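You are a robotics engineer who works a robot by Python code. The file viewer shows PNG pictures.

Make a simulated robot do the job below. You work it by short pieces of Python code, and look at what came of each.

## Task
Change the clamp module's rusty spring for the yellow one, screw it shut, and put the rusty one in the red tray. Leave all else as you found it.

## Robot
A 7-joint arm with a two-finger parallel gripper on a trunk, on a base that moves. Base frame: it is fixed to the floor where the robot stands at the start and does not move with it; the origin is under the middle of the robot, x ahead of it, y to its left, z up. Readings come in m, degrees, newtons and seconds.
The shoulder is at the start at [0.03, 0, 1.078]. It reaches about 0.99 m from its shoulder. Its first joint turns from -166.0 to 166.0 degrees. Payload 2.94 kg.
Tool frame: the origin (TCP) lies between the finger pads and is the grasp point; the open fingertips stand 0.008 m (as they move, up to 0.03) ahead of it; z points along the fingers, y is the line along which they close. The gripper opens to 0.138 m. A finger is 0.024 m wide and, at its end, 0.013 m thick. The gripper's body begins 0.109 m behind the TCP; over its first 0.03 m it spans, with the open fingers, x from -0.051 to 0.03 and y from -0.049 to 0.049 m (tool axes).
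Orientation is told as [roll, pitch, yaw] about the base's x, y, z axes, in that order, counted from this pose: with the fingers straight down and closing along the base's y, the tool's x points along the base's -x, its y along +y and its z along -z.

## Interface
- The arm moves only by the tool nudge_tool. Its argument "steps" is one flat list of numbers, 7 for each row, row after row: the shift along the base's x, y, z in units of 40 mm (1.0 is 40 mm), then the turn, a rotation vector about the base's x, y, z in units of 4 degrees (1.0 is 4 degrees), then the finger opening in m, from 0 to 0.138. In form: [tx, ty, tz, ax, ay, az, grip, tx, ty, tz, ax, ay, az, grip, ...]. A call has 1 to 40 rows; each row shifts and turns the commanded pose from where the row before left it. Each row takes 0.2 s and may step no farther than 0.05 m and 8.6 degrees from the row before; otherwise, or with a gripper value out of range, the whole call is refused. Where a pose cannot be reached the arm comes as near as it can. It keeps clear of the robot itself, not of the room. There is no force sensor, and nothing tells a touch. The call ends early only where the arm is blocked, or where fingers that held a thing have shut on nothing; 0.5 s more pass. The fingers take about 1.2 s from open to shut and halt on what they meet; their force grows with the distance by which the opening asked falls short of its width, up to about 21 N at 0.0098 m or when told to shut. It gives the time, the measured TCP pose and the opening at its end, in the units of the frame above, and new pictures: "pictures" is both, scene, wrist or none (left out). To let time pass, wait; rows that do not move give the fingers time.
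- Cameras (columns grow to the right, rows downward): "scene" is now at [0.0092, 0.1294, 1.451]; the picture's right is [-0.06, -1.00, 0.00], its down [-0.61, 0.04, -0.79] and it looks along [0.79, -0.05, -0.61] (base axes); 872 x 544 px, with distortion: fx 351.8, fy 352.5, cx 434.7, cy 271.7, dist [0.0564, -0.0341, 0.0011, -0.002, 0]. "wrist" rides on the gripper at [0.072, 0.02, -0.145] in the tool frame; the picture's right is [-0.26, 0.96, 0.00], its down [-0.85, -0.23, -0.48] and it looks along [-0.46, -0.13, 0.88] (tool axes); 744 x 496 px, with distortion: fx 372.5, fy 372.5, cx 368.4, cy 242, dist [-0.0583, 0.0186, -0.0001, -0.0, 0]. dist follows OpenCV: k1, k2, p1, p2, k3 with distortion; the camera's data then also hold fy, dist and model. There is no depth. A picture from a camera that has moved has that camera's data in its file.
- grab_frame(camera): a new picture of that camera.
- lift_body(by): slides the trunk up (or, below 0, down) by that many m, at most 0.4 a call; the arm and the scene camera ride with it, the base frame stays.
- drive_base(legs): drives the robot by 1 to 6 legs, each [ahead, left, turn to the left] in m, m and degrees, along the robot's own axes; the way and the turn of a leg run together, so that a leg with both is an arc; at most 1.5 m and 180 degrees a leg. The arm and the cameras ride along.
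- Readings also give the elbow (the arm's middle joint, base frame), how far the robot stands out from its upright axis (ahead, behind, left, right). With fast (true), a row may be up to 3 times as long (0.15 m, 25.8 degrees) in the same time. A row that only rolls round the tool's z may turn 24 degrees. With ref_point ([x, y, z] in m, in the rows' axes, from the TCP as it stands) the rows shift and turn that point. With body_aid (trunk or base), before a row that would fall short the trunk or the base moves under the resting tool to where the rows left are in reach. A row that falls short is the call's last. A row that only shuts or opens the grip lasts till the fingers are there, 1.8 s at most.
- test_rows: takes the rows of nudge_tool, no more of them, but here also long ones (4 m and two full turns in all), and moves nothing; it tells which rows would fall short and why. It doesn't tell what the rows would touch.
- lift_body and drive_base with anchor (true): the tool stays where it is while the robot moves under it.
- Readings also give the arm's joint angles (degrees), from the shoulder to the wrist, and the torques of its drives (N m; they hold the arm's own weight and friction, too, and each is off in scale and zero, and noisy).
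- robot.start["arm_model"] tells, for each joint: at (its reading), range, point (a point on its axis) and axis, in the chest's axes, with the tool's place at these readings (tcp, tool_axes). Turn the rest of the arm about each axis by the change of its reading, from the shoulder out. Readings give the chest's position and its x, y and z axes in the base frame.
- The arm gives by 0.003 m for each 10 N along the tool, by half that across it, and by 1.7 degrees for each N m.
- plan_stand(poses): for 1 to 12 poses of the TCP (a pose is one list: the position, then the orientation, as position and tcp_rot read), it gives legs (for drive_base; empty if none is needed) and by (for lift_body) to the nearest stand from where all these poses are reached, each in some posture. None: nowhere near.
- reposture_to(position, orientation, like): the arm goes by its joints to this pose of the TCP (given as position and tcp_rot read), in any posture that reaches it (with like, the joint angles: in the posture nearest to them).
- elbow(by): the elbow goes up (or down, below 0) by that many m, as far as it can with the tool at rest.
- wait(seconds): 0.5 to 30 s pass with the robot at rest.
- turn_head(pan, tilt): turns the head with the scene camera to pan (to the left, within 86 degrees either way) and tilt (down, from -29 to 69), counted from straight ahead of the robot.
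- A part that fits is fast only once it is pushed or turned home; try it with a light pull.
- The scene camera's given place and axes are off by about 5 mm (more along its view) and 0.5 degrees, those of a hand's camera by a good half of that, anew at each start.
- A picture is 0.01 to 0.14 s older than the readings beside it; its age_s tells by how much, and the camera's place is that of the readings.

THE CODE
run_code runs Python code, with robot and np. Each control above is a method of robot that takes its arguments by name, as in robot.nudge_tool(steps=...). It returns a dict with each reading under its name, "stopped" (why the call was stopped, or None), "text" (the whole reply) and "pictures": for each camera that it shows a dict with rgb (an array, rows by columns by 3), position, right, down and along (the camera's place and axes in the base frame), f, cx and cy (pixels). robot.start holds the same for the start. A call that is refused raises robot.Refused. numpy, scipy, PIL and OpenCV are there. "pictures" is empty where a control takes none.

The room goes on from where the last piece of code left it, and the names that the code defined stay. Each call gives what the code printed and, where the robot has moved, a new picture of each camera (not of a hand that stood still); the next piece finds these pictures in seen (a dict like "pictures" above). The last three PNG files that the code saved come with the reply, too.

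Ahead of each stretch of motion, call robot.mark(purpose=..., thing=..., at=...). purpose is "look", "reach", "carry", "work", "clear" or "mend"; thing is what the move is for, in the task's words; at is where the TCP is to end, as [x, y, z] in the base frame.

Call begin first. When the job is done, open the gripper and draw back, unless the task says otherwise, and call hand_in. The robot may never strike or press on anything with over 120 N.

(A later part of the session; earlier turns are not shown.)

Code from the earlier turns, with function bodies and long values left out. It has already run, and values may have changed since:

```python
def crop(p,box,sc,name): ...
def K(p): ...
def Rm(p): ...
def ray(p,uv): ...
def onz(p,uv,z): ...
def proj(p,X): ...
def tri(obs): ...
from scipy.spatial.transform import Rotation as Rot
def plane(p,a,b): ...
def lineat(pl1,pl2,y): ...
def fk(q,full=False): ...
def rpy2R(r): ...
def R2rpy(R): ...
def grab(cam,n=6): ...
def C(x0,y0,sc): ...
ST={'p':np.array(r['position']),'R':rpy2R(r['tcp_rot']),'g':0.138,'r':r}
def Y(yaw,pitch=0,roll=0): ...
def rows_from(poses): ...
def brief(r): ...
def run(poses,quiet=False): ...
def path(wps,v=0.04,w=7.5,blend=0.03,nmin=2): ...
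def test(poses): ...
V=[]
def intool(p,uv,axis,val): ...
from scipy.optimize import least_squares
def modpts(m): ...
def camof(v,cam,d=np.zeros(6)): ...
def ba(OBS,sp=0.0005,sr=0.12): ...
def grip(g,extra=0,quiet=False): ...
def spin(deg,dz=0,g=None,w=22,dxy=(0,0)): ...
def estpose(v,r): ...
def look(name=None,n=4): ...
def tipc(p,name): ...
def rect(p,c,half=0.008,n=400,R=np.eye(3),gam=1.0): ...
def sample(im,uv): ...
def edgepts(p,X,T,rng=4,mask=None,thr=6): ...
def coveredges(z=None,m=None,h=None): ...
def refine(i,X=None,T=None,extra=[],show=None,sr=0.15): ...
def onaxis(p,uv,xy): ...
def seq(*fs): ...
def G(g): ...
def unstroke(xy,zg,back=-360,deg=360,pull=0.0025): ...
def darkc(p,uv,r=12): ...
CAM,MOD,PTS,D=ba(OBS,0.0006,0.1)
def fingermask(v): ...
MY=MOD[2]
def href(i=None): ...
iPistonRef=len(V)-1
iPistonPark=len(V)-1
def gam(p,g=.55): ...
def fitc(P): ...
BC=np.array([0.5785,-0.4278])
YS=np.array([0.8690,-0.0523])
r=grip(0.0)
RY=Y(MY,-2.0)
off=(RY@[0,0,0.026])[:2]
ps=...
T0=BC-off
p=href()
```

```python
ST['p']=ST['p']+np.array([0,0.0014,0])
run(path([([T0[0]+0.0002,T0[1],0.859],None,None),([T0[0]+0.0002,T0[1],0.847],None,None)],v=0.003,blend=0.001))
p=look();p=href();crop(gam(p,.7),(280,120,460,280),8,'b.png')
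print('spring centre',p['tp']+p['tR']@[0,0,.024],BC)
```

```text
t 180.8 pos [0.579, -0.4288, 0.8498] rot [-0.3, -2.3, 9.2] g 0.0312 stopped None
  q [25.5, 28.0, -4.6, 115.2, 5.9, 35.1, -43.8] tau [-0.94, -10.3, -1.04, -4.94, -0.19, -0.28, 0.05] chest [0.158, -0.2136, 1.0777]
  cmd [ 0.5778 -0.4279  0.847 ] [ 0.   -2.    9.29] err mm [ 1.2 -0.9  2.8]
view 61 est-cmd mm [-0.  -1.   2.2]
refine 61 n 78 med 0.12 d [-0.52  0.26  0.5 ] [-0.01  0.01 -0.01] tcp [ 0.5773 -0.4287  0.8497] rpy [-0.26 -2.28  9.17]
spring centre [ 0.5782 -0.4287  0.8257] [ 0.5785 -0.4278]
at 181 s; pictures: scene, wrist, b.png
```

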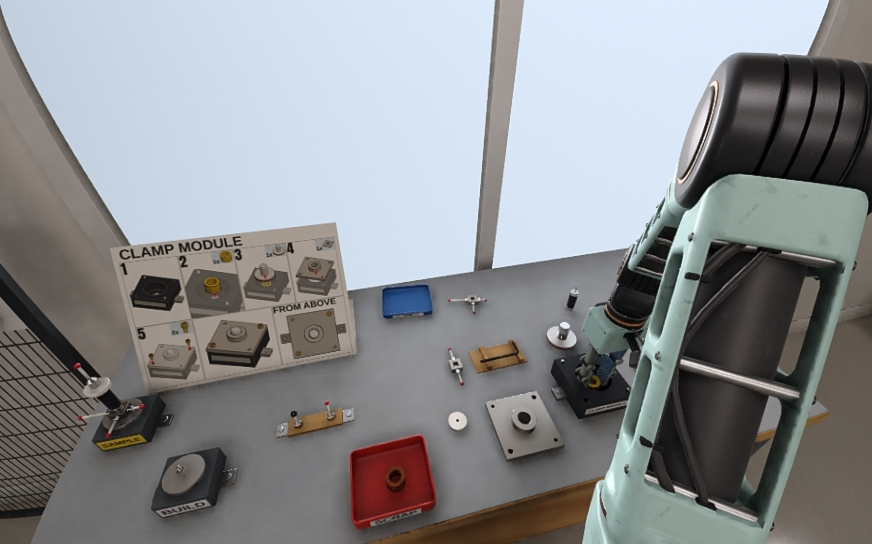

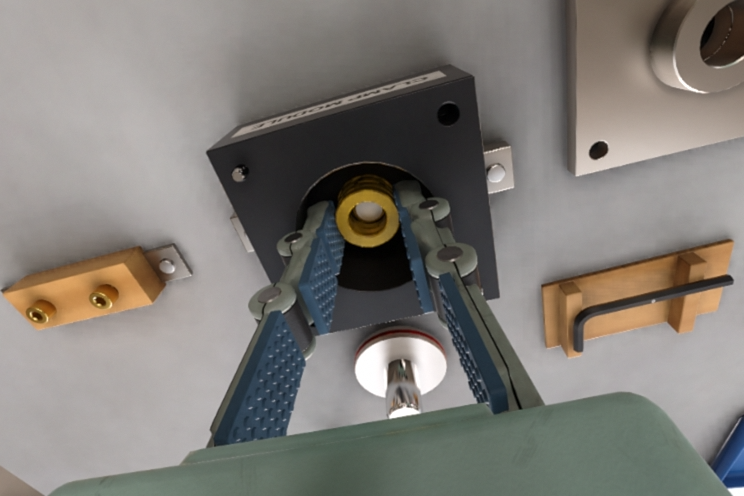

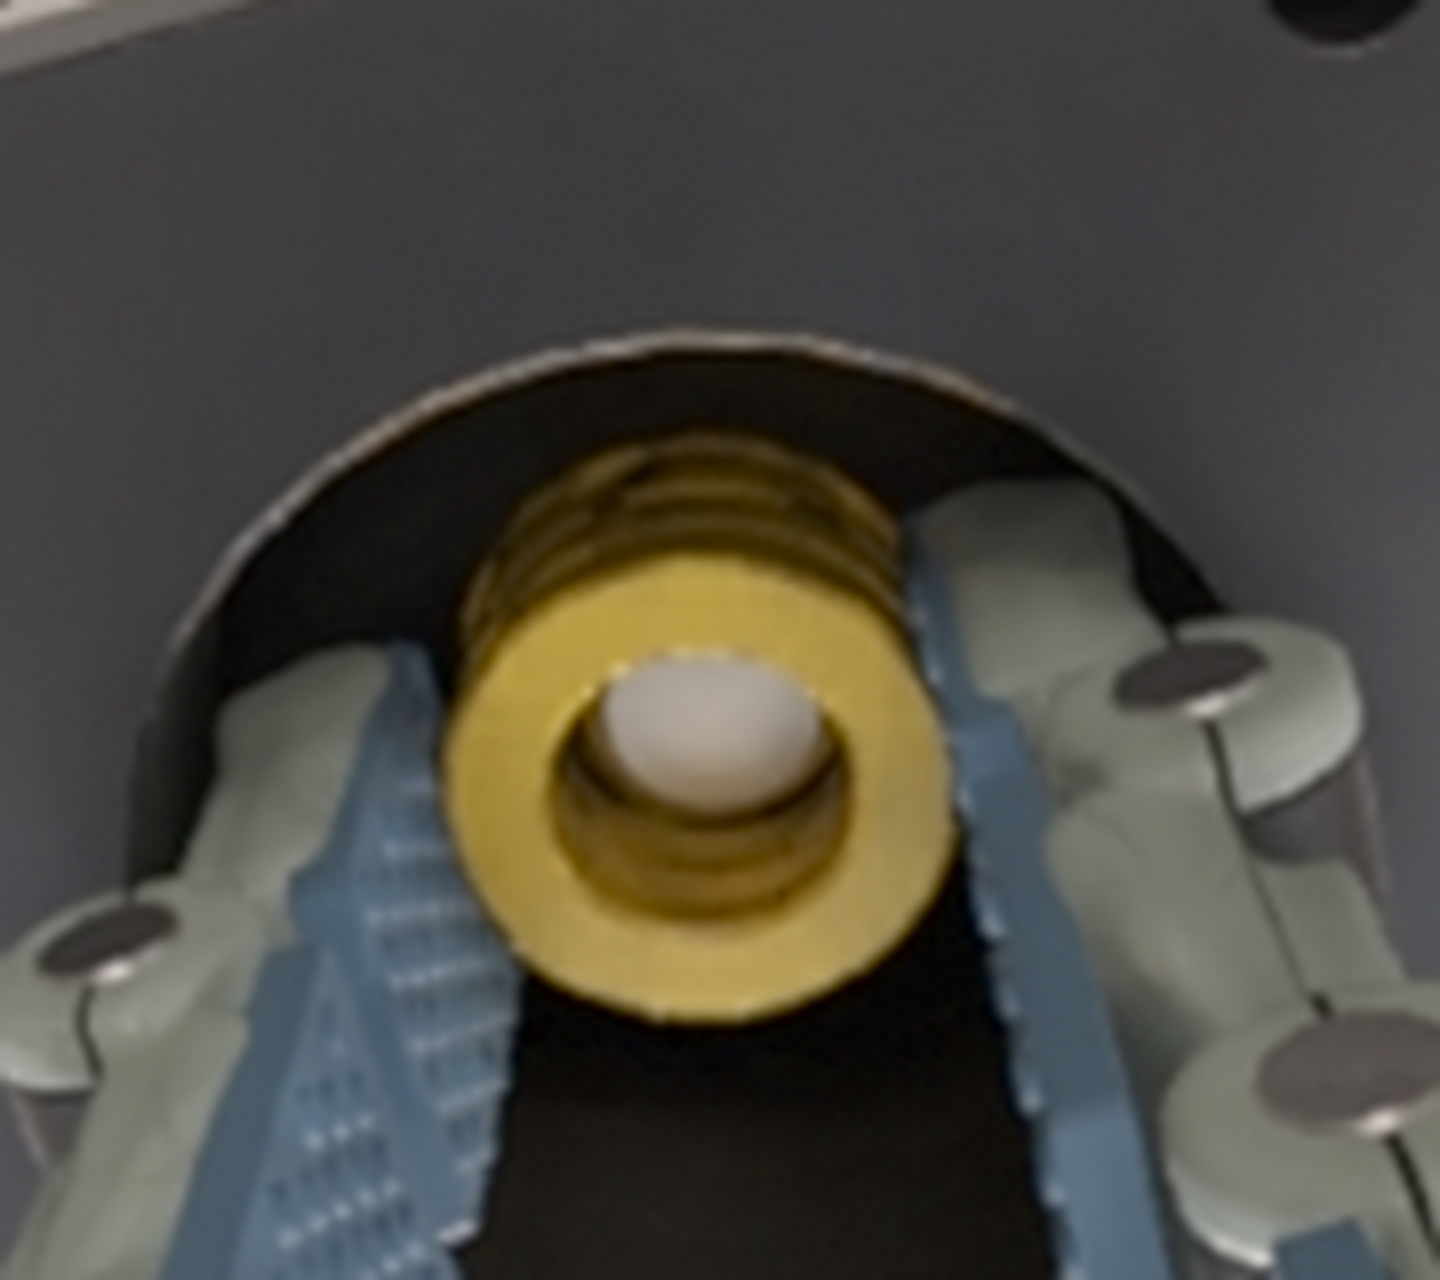

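```python
ST['p']=ST['p']+np.array([0,-0.0006,0])
robot.mark(purpose="clear",thing="yellow spring",at=[*T0,0.89])
q=np.array([T0[0]+0.0002,T0[1],0.849])
run([(q,ST['R'],0.0),(q,ST['R'],0.035)])
run(path([([*T0,0.888],None,None)],v=0.008))
p=look();p=href();crop(gam(p,.7),(280,120,460,280),8,'b.png')
crop(p,(335,280,455,400),9,'a.png')
```

```text
t 181.5 pos [0.5777, -0.4279, 0.8492] rot [-0.3, -2.3, 9.2] g 0.0338 stopped None
  q [25.4, 27.9, -4.6, 115.3, 5.9, 35.0, -43.7] tau [-1.19, -11.75, -0.39, -6.03, 0.04, -0.04, 0.01] chest [0.1584, -0.214, 1.0774]
  cmd [ 0.5778 -0.4279  0.849 ] [ 0.   -2.    9.29] err mm [-0.1  0.   0.2]
t 183.2 pos [0.5776, -0.4284, 0.8881] rot [-0.3, -2.3, 9.2] g 0.0348 stopped None
  q [24.9, 23.4, -5.2, 114.1, 5.0, 40.6, -42.8] tau [-1.05, -11.3, -0.5, -6.65, -0.02, 0.07, -0.02] chest [0.1583, -0.2139, 1.0775]
  cmd [ 0.5776 -0.4279  0.888 ] [ 0.   -2.    9.29] err mm [-0.  -0.5  0.1]
view 62 est-cmd mm [ 0.4 -1.3 -0.1]
refine 62 n 75 med 0.13 d [0.28 0.76 1.07] [ 0.   -0.01  0.01] tcp [ 0.5783 -0.4285  0.8889] rpy [-0.22 -2.3   9.17]
at 183 s; pictures: scene, wrist, b.png, a.png
```

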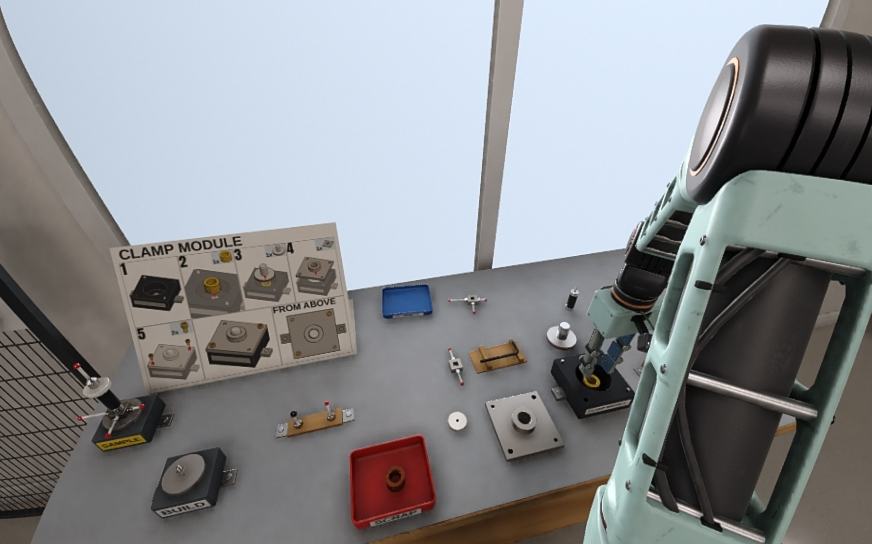

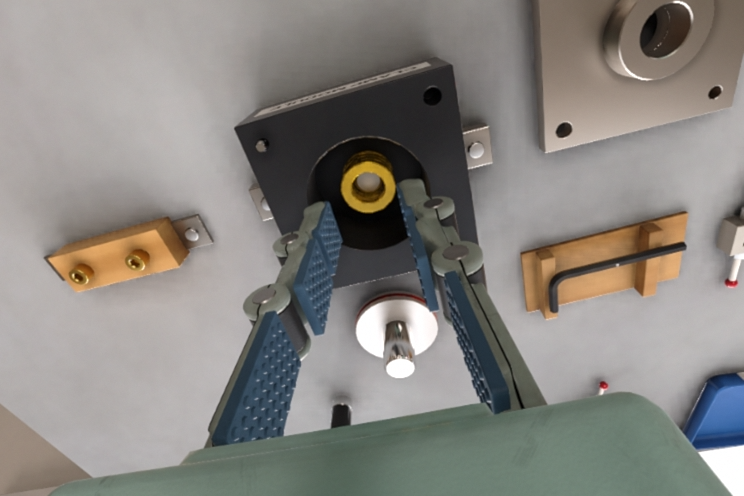

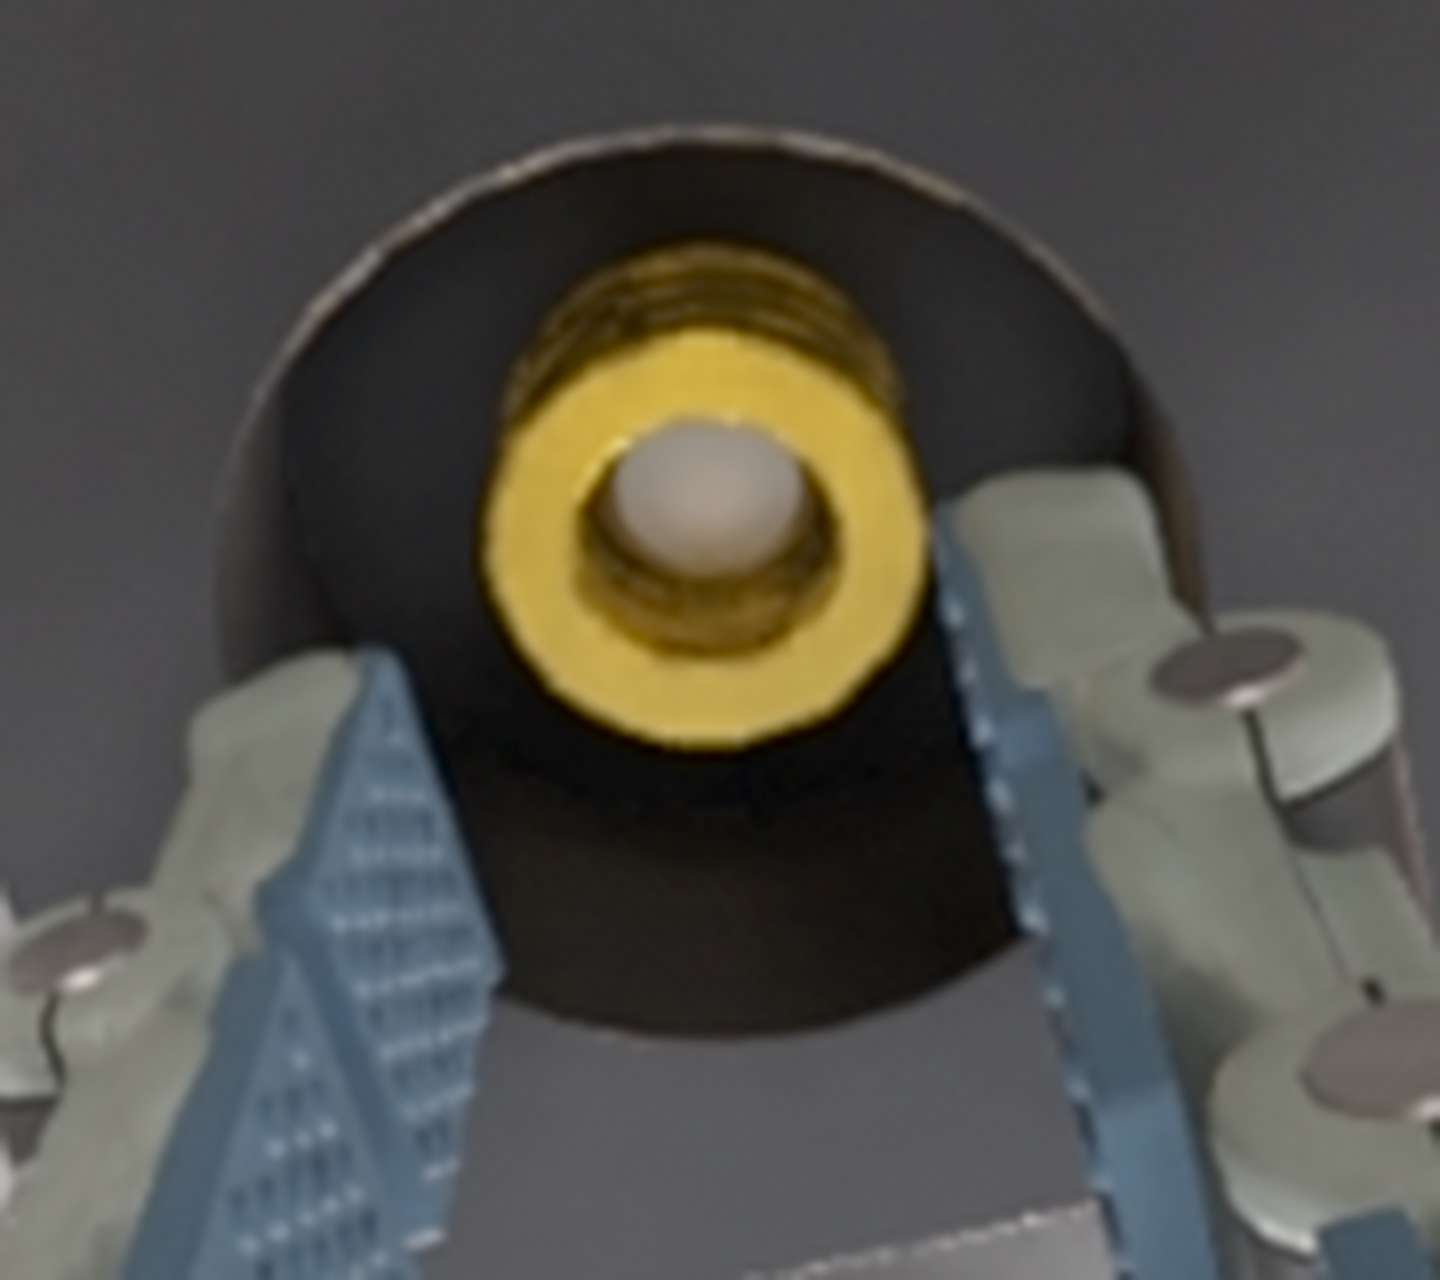

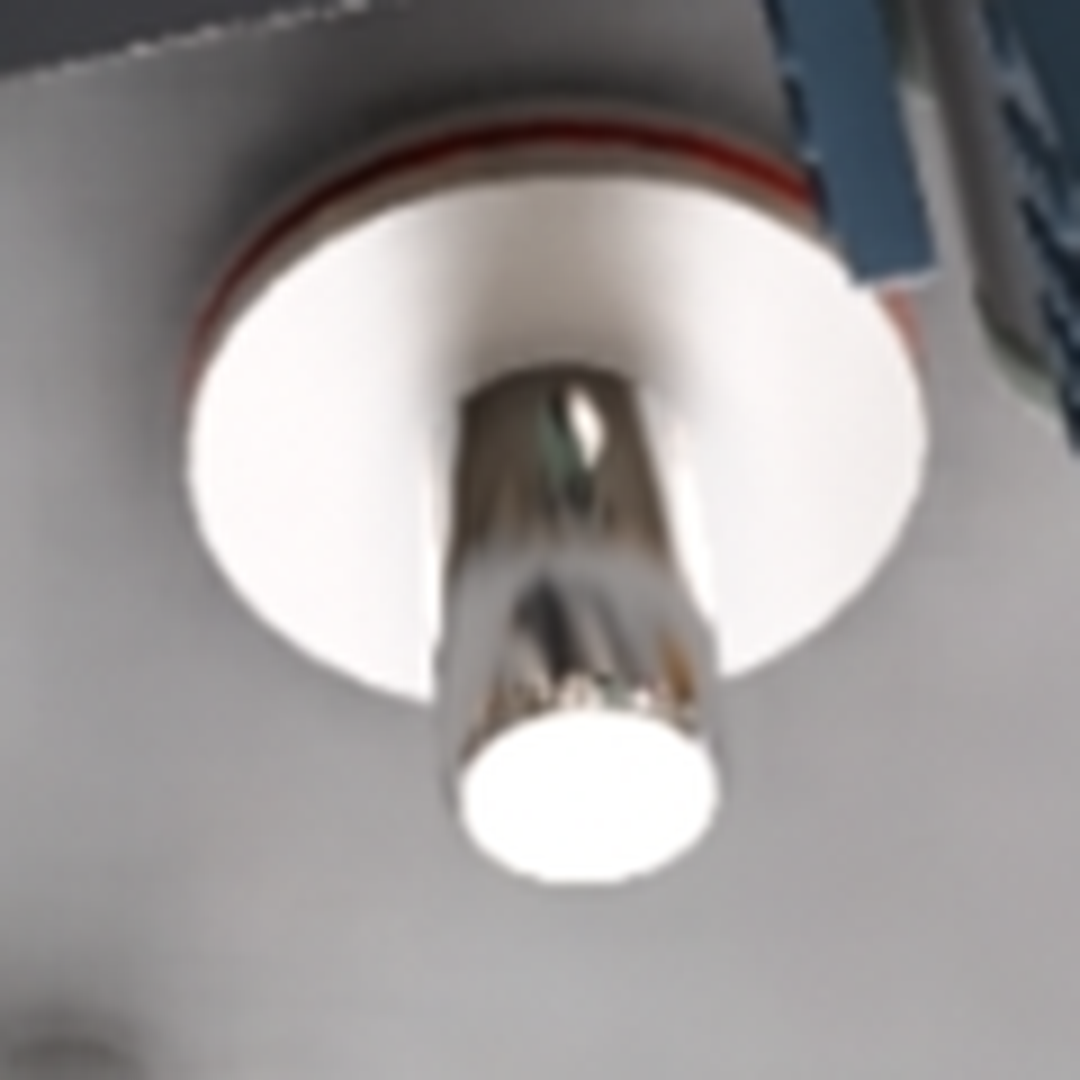

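```python
print('spring top',onaxis(p,C(280,120,8)(707,541),BC))
pt=onz(p,C(335,280,9)(590,798),0.8475);print(pt,onz(camof(V[iPistonPark],CAM),C(280,130,5)(438,561),0.8475))
ST['R']=Y(MY-0.12,-2.22,-0.3)
PP2=np.array([0.7107,-0.4186])
robot.mark(purpose="reach",thing="clamp module's piston",at=[*PP2,0.85])
run(path([([0.60,-0.426,0.90],Y(MY,-1),0.038),([*PP2,0.90],Y(MY),0.04),([*PP2,0.872],None,0.04)],v=0.025,blend=0.014)+[])
run(path([([*PP2,0.850],None,None)],v=0.008))
p=look();crop(p,(280,130,460,300),7,'b.png')
```

```text
spring top (np.float64(0.82595), array([-0.01, -0.12]))
[ 0.7113 -0.4185  0.8475] [ 0.7111 -0.4191  0.8475]
t 185.5 pos [0.7102, -0.42, 0.8711] rot [0.3, -0.1, 9.3] g 0.0406 stopped None
  q [18.5, 41.2, -4.2, 85.9, 3.8, 53.1, -33.5] tau [-0.87, -16.02, -0.56, -6.99, -0.01, -0.01, -0.07] chest [0.1583, -0.2139, 1.0775]
  cmd [ 0.7107 -0.4186  0.872 ] [0.   0.   9.29] err mm [-0.5 -1.4 -0.9]
t 186.8 pos [0.7098, -0.4189, 0.8495] rot [0.3, -0.1, 9.3] g 0.0406 stopped None
  q [18.5, 42.9, -4.1, 86.8, 4.0, 50.5, -33.6] tau [-1.1, -16.15, -0.41, -7.37, -0.06, 0.05, 0.01] chest [0.1585, -0.2139, 1.0775]
  cmd [ 0.7107 -0.4186  0.85  ] [0.   0.   9.29] err mm [-0.9 -0.3 -0.5]
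view 63 est-cmd mm [-0.7 -0.4 -0.5]
at 187 s; pictures: scene, wrist, b.png
```

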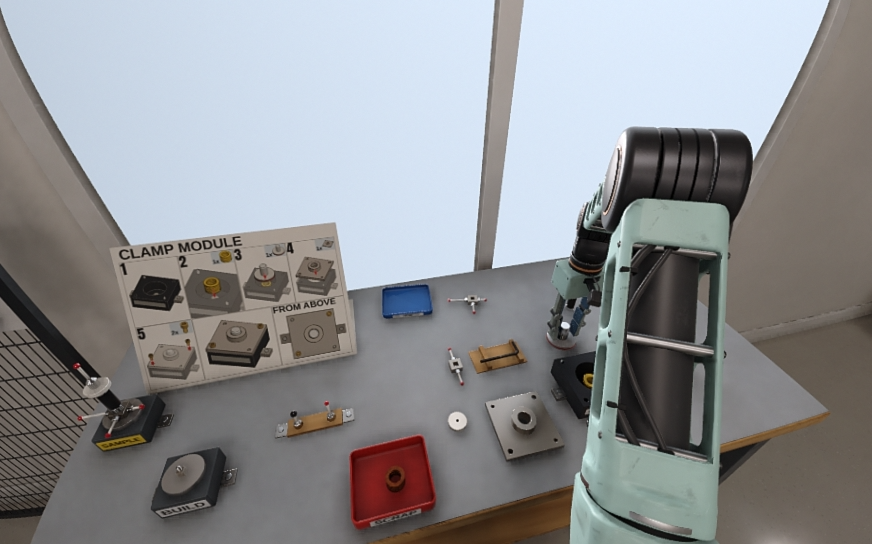

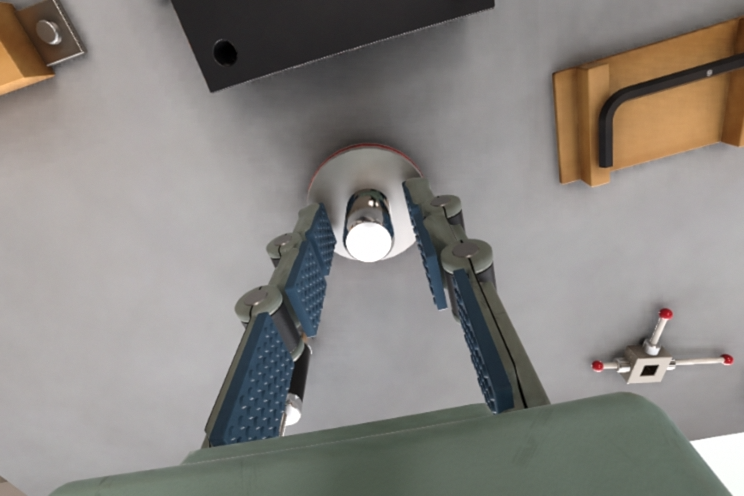

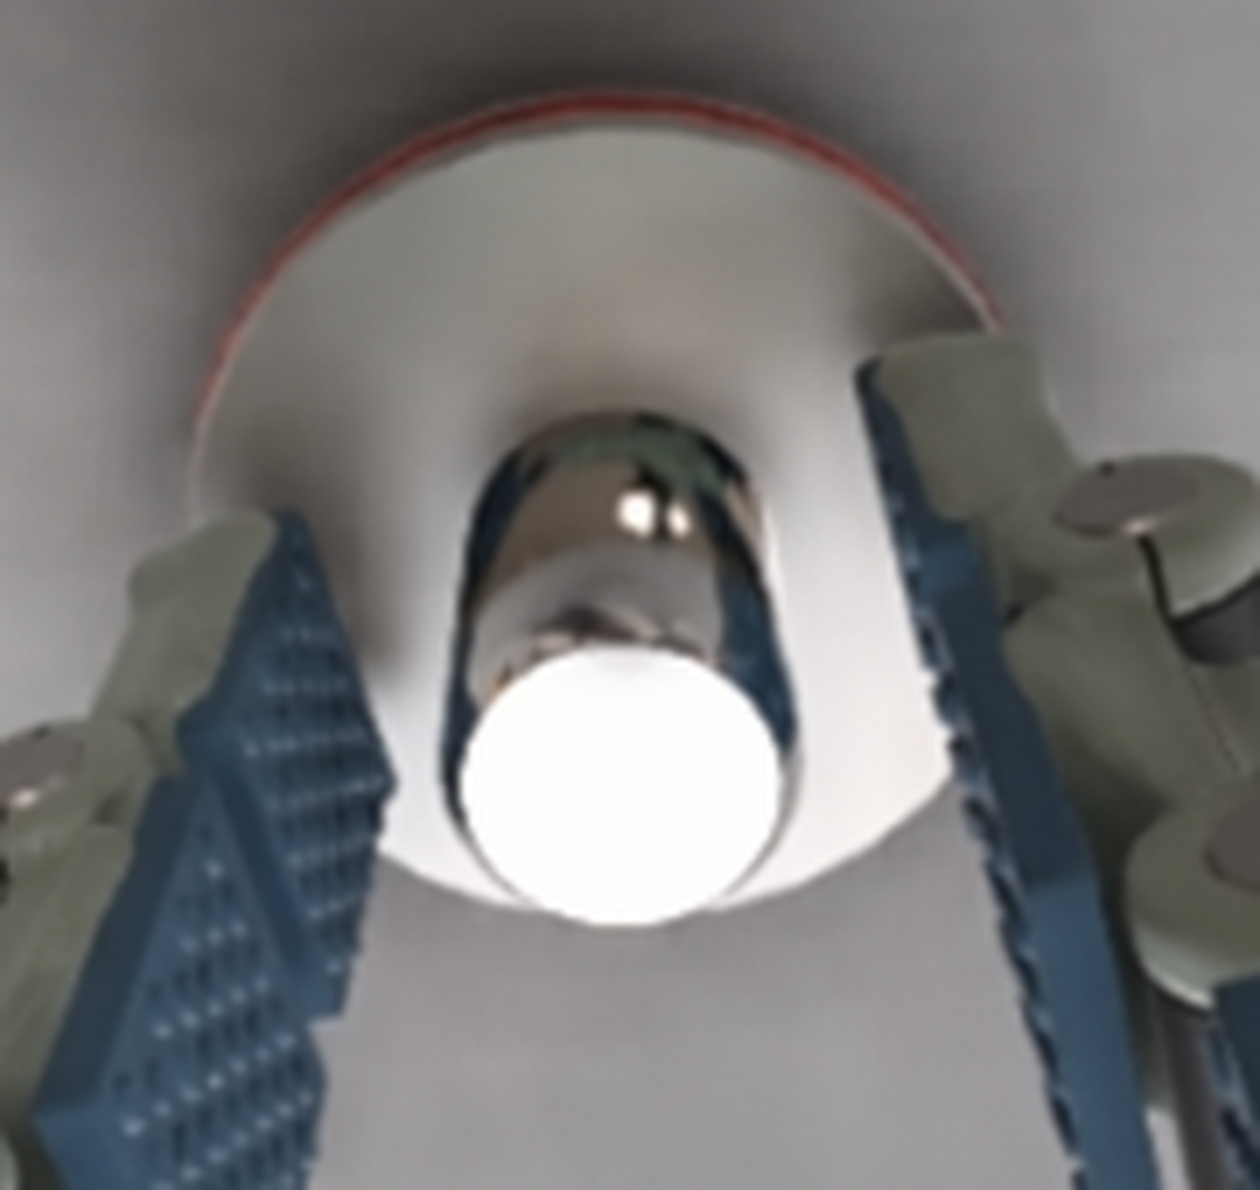

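```python
r=run(seq(lambda:path([(ST['p']+[0.0009,0.0002,0.0003],None,None)],v=0.003),G(0.0)))
p=look();crop(p,(280,130,460,300),7,'a.png');iPg=len(V)-1
assert 0.02<r['grip_width']<0.026
robot.mark(purpose="carry",thing="clamp module's piston",at=[*BC,0.879])
run(path([([*ST['p'][:2],0.92],None,None),([*BC,0.92],None,None),([*BC,0.910],None,None)],v=0.022,blend=0.018))
run(path([([*BC,0.898],None,None)],v=0.004))
p=look();p=href();crop(gam(p,.7),(280,110,460,280),7,'b.png')
```

```text
t 188.1 pos [0.7126, -0.4186, 0.8509] rot [0.2, -0.1, 9.3] g 0.0241 stopped None
  q [18.4, 43.1, -4.1, 86.3, 3.9, 50.8, -33.4] tau [-0.6, -16.28, -0.52, -7.24, 0.03, 0.07, -0.09] chest [0.1584, -0.2139, 1.0775]
  cmd [ 0.7116 -0.4184  0.8503] [0.   0.   9.29] err mm [ 1.  -0.2  0.6]
view 64 est-cmd mm [ 0.9 -0.6  0.6]
t 190.9 pos [0.5796, -0.4279, 0.9106] rot [0.3, -0.1, 9.3] g 0.0241 stopped None
  q [22.2, 22.5, -7.7, 110.9, 4.4, 46.9, -41.8] tau [-0.88, -12.7, -0.48, -7.36, 0.02, 0.03, -0.04] chest [0.1568, -0.2129, 1.0783]
  cmd [ 0.5785 -0.4278  0.91  ] [0.   0.   9.29] err mm [ 1.1 -0.1  0.6]
t 192.3 pos [0.5789, -0.4287, 0.8967] rot [0.3, -0.1, 9.3] g 0.0241 stopped None
  q [22.5, 23.7, -7.5, 111.5, 4.6, 45.2, -42.2] tau [-0.89, -12.3, -0.6, -7.41, 0.05, 0.02, -0.07] chest [0.1567, -0.2129, 1.0783]
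  cmd [ 0.5785 -0.4278  0.898 ] [0.   0.   9.29] err mm [ 0.4 -0.9 -1.3]
view 65 est-cmd mm [ 0.3 -1.6  0.2]
refine 65 n 75 med 0.12 d [0.13 0.08 1.09] [-0.    0.   -0.02] tcp [ 0.5789 -0.4293  0.8993] rpy [ 0.26 -0.07  9.24]
at 192 s; pictures: scene, wrist, a.png, b.png
```

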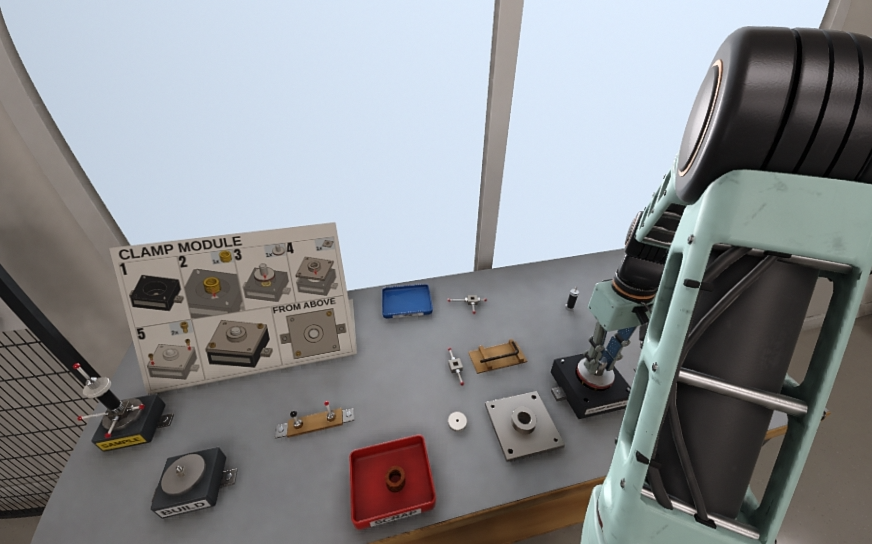

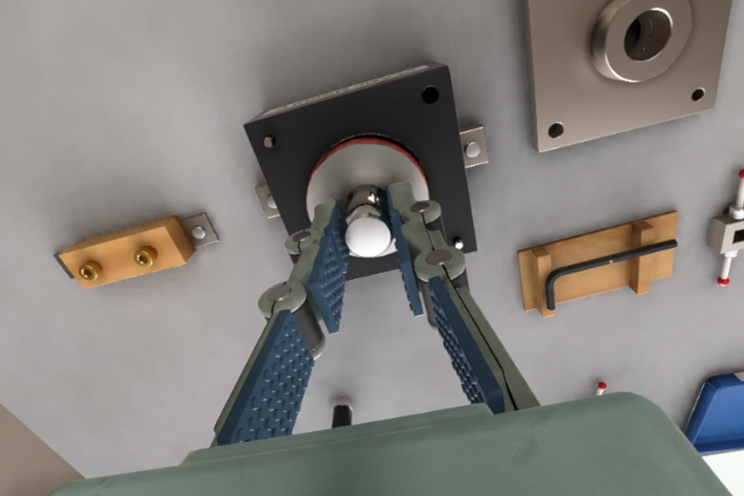

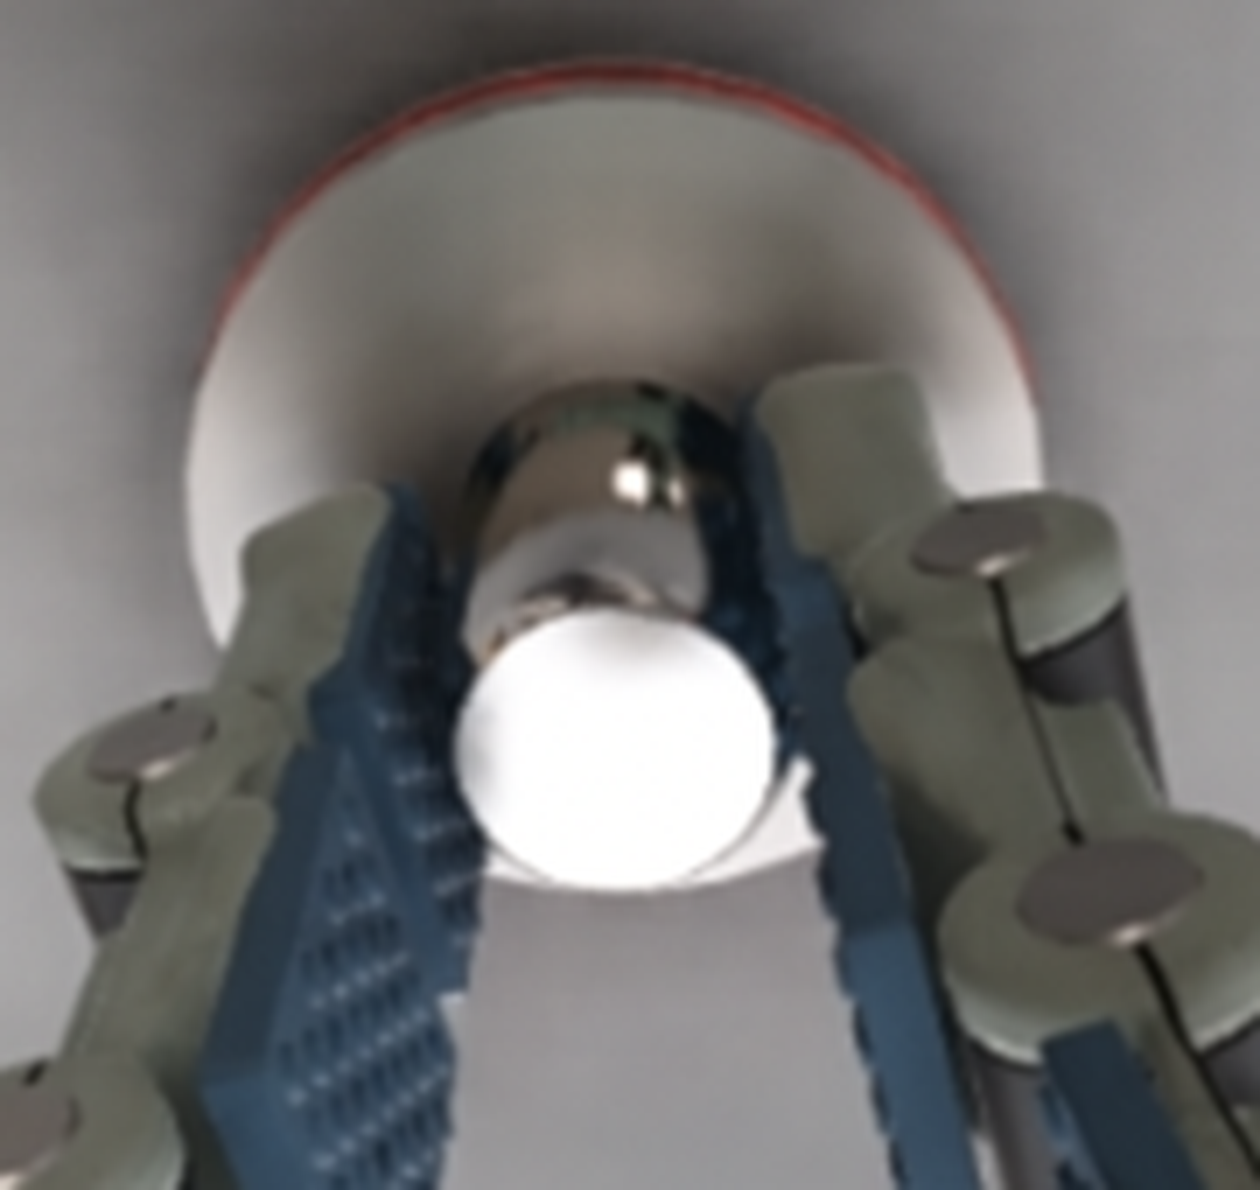

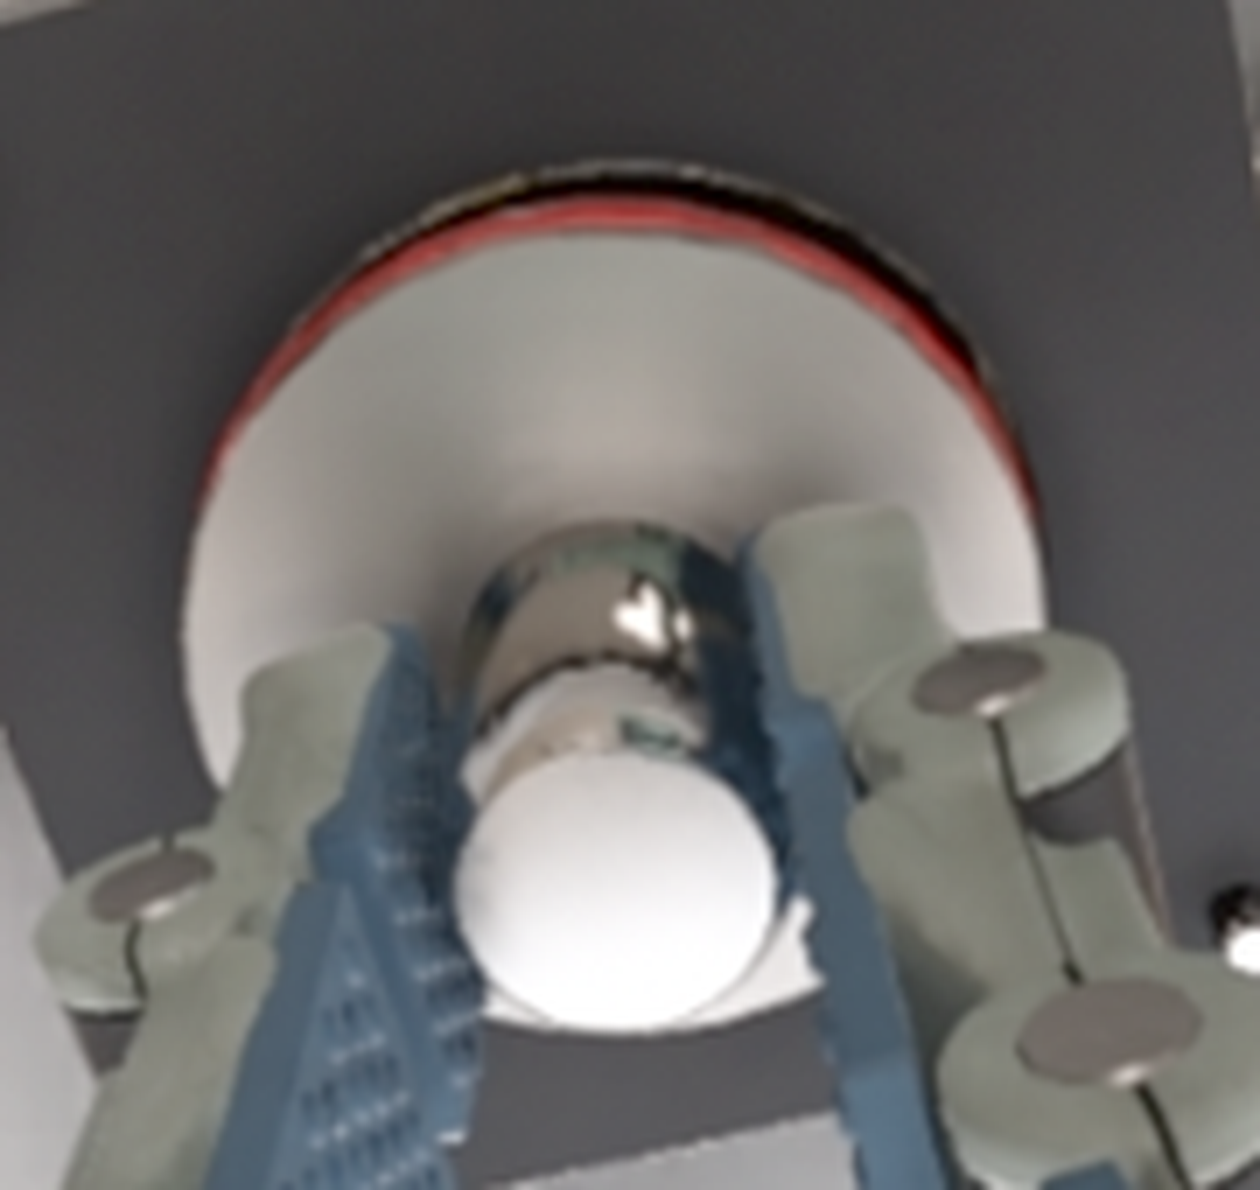

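```python
pr=href(iPistonRef);p=href()
c=C(280,130,7)
pe=[(620,97),(440,135),(290,235),(205,390),(186,480),(205,610),(800,135),(940,235),(1025,380),(1043,470),(790,858),(500,872)]
for zt_ in(.039,.0405,.042):print(zt_,fitc([intool(p,c(*u),2,zt_) for u in pe]))
print('rod',intool(p,c(616,750),2,0.0035))
pc_,dia=fitc([intool(p,c(*u),2,.0412) for u in pe])
cen=p['tp']+p['tR']@[*pc_,0.0412];print(cen,BC,dia)
be=[(610,92),(430,122),(275,235),(185,385),(165,500),(830,150),(1020,350),(800,880),(500,898),(620,915)]
print('bore in ref',fitc([onz(pr,c(*u),0.8403) for u in be]))
```

```text
refine 43 n 74 med 0.11 d [ 0.19 -0.14  0.59] [-0.01  0.   -0.02] tcp [ 0.5785 -0.4273  0.8799] rpy [-0.01 -0.21  9.3 ]
refine 65 n 75 med 0.12 d [0.13 0.08 1.09] [-0.    0.   -0.02] tcp [ 0.5789 -0.4293  0.8993] rpy [ 0.26 -0.07  9.24]
0.039 (array([0.0015, 0.0004]), np.float64(0.06494283811443963))
0.0405 (array([0.0009, 0.0002]), np.float64(0.06547296411376208))
0.042 (array([0.0003, 0.0001]), np.float64(0.06600309011308456))
rod [0.0007 0.0003 0.0035]
[ 0.5784 -0.4291  0.8581] [ 0.5785 -0.4278] 0.06572035624677926
bore in ref (array([ 0.5784, -0.4277]), np.float64(0.06791446078156278))
at 192 s; pictures: none, as the robot has not moved
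```

```python
ST['p']=ST['p']+np.array([0,-0.001,0.0005])
run(path([([BC[0]+0.0002,BC[1],0.8945],None,None)],v=0.002))
p=look();p=href();cen=p['tp']+p['tR']@[*pc_,0.0412];e=cen[:2]-BC;print('err',e*1e3)
if np.linalg.norm(e)<0.0008:
    run(path([([*(ST['p'][:2]-0.5*e),0.878],None,None)],v=0.003))
    p=look();p=href()
crop(gam(p,.7),(280,110,460,280),7,'b.png')
```

```text
t 193.4 pos [0.5797, -0.4283, 0.8952] rot [0.3, -0.1, 9.3] g 0.0241 stopped None
  q [22.4, 24.1, -7.4, 111.6, 4.7, 44.6, -42.1] tau [-1.07, -12.48, -0.54, -7.0, -0.03, 0.02, 0.02] chest [0.1568, -0.2129, 1.0783]
  cmd [ 0.5787 -0.4278  0.8945] [0.   0.   9.29] err mm [ 1.  -0.5  0.7]
view 66 est-cmd mm [ 0.9 -0.9  0.4]
refine 66 n 74 med 0.11 d [-0.01  0.4   0.22] [-0.    0.01 -0.04] tcp [ 0.5796 -0.4283  0.8951] rpy [ 0.29 -0.08  9.27]
err [ 0.5556 -0.2623]
t 195.1 pos [0.579, -0.4273, 0.8815] rot [0.2, -0.1, 9.3] g 0.0241 stopped None
  q [22.4, 25.6, -7.3, 112.3, 4.9, 42.5, -42.2] tau [-1.05, -9.88, -0.23, -5.61, 0.12, -0.18, -0.03] chest [0.1563, -0.2127, 1.0785]
  cmd [ 0.5784 -0.4277  0.878 ] [0.   0.   9.29] err mm [0.6 0.4 3.5]
view 67 est-cmd mm [-0.3  0.1  2.9]
refine 67 n 75 med 0.1 d [0.46 0.05 0.48] [-0.01 -0.   -0.03] tcp [ 0.5785 -0.4275  0.8814] rpy [ 0.22 -0.1   9.24]
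at 195 s; pictures: scene, wrist, b.png
```

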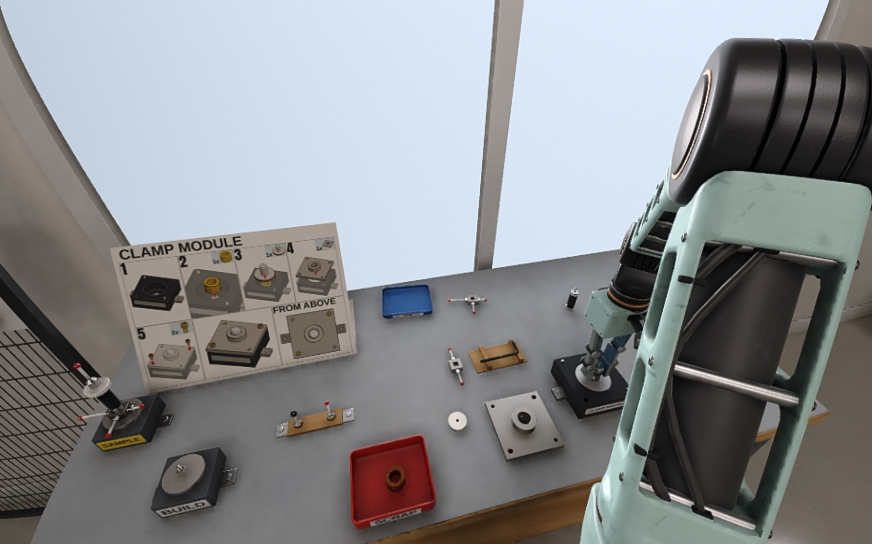

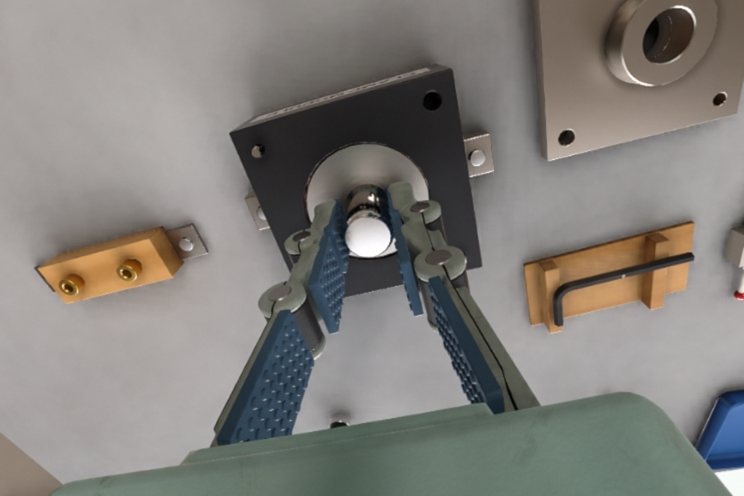

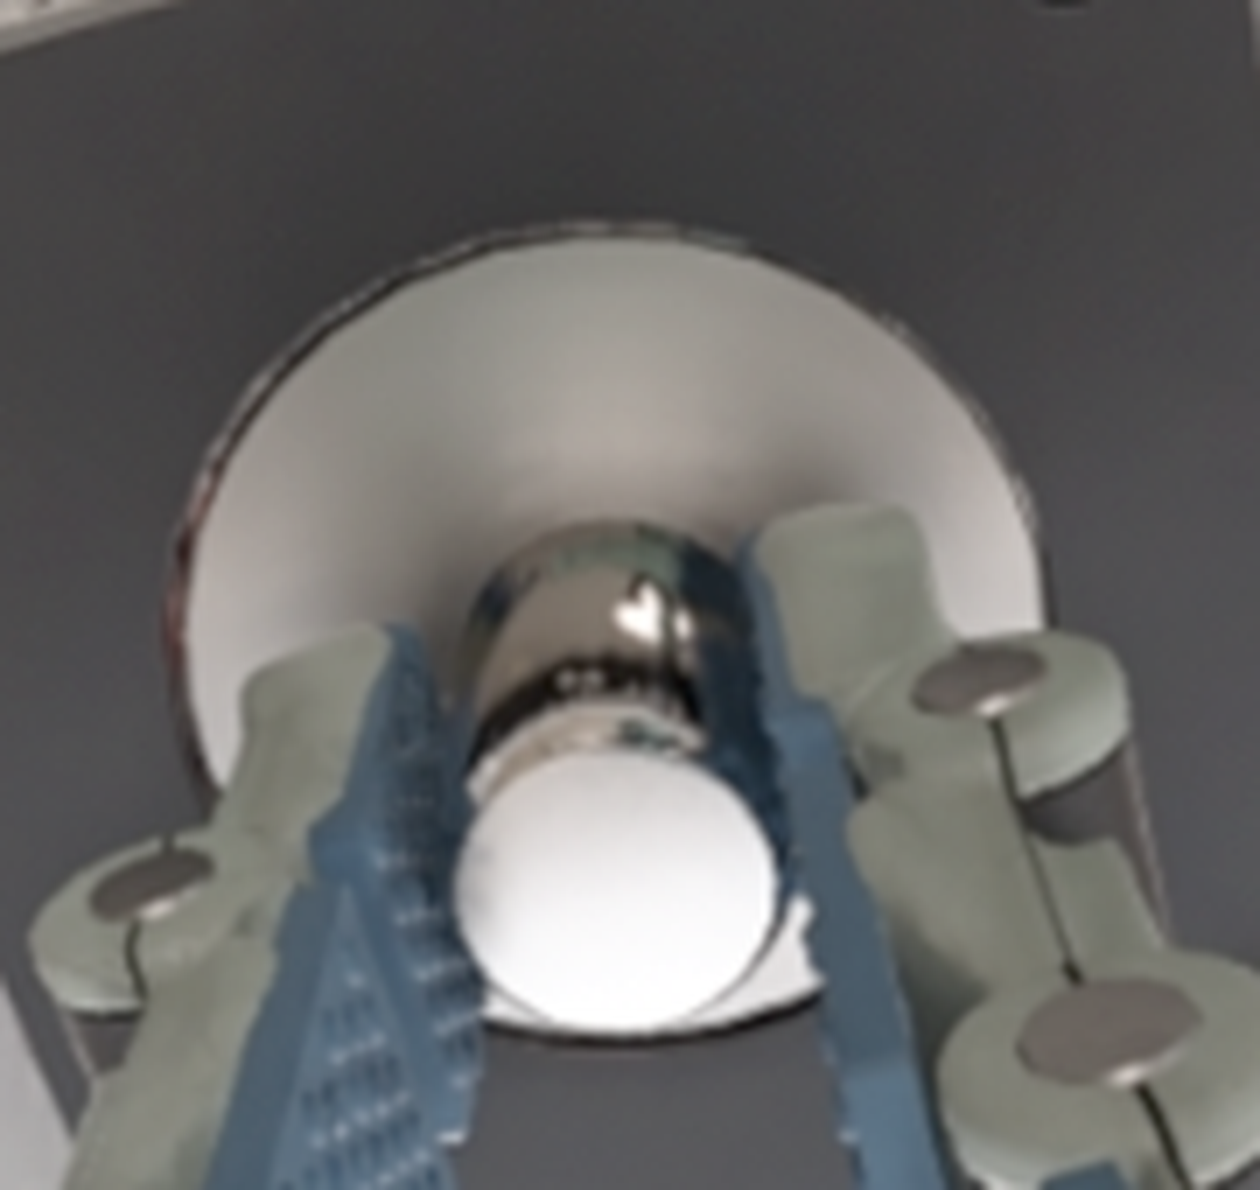

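```python
robot.mark(purpose="clear",thing="clamp module's piston",at=[*BC,0.925])
q=ST['p']+[0,0,0.002]
run([(q,ST['R'],0.0),(q,ST['R'],0.04)])
p=look();p=href();crop(gam(p,.7),(280,110,460,280),6,'b.png')
def fitcover(p,m0,tilt=False):
    x=np.r_[m0,0,0];X0,T0_=coveredges(z=-.0003,m=np.r_[0,0,0,0,MOD[4]])
    def tf(x):
        R=Rot.from_euler('xyz',[x[4],x[5],x[2]],degrees=True).as_matrix();return R,np.array([x[0],x[1],x[3]])
    for rng in (6,3,2):
        R,t=tf(x);Xo,n,m=edgepts(p,X0@R.T+t,T0_@R.T,rng,fingermask(p));Xl=(Xo-t)@R
        def res(y):
            R,t=tf(y);return np.r_[((proj(p,Xl@R.T+t)-m)*n).sum(1),(y[3]-m0[3])/.003,y[4:]/(1 if tilt else .05)]
        so=least_squares(res,x,loss='soft_l1',f_scale=.4,x_scale='jac');x=so.x
    print('cover n',len(Xo),'med',np.median(np.abs(so.fun[:len(Xo)])).round(2),'x,y,yaw,z,tilt',x);return x
m=fitcover(p,[0.511,-0.271,8.7,0.8072])
robot.mark(purpose="reach",thing="clamp module's cover",at=[*m[:2],0.84])
run(path([([*BC,0.928],None,0.044),([0.545,-0.35,0.925],None,0.055),([*m[:2],0.90],Y(m[2]),0.06),([*m[:2],0.858],None,0.06)],v=0.025,blend=0.016))
p=look('a.png');m=fitcover(p,m[:4])
```

```text
t 195.8 pos [0.578, -0.4265, 0.8805] rot [0.2, -0.1, 9.3] g 0.0403 stopped None
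  q [22.4, 25.6, -7.3, 112.4, 4.9, 42.4, -42.2] tau [-0.8, -12.14, -0.45, -6.35, 0.02, 0.12, -0.02] chest [0.1566, -0.2128, 1.0783]
  cmd [ 0.5784 -0.4277  0.88  ] [0.   0.   9.29] err mm [-0.4  1.2  0.5]
view 68 est-cmd mm [-0.9  0.6 -0.3]
refine 68 n 68 med 0.11 d [ 1.17 -0.27  0.65] [-0.01 -0.01 -0.03] tcp [ 0.5787 -0.4274  0.8804] rpy [ 0.24 -0.07  9.27]
cover n 72 med 0.12 x,y,yaw,z,tilt [ 0.5107 -0.2708  9.345   0.8071 -0.0018  0.0018]
t 198.9 pos [0.5136, -0.2712, 0.8581] rot [0.2, -0.1, 9.7] g 0.0601 stopped None
  q [7.7, 14.9, -2.3, 135.2, 1.6, 29.9, -21.2] tau [-0.92, -8.28, -0.18, -5.15, 0.06, 0.01, -0.06] chest [0.1566, -0.2128, 1.0783]
  cmd [ 0.5107 -0.2708  0.858 ] [0.   0.   9.35] err mm [ 2.9 -0.4  0.1]
view 69 est-cmd mm [ 1.7 -0.1  0.2]
cover n 98 med 0.15 x,y,yaw,z,tilt [ 0.5108 -0.2708  9.3955  0.806   0.0018 -0.0121]
at 199 s; pictures: scene, wrist, b.png, a.png
```

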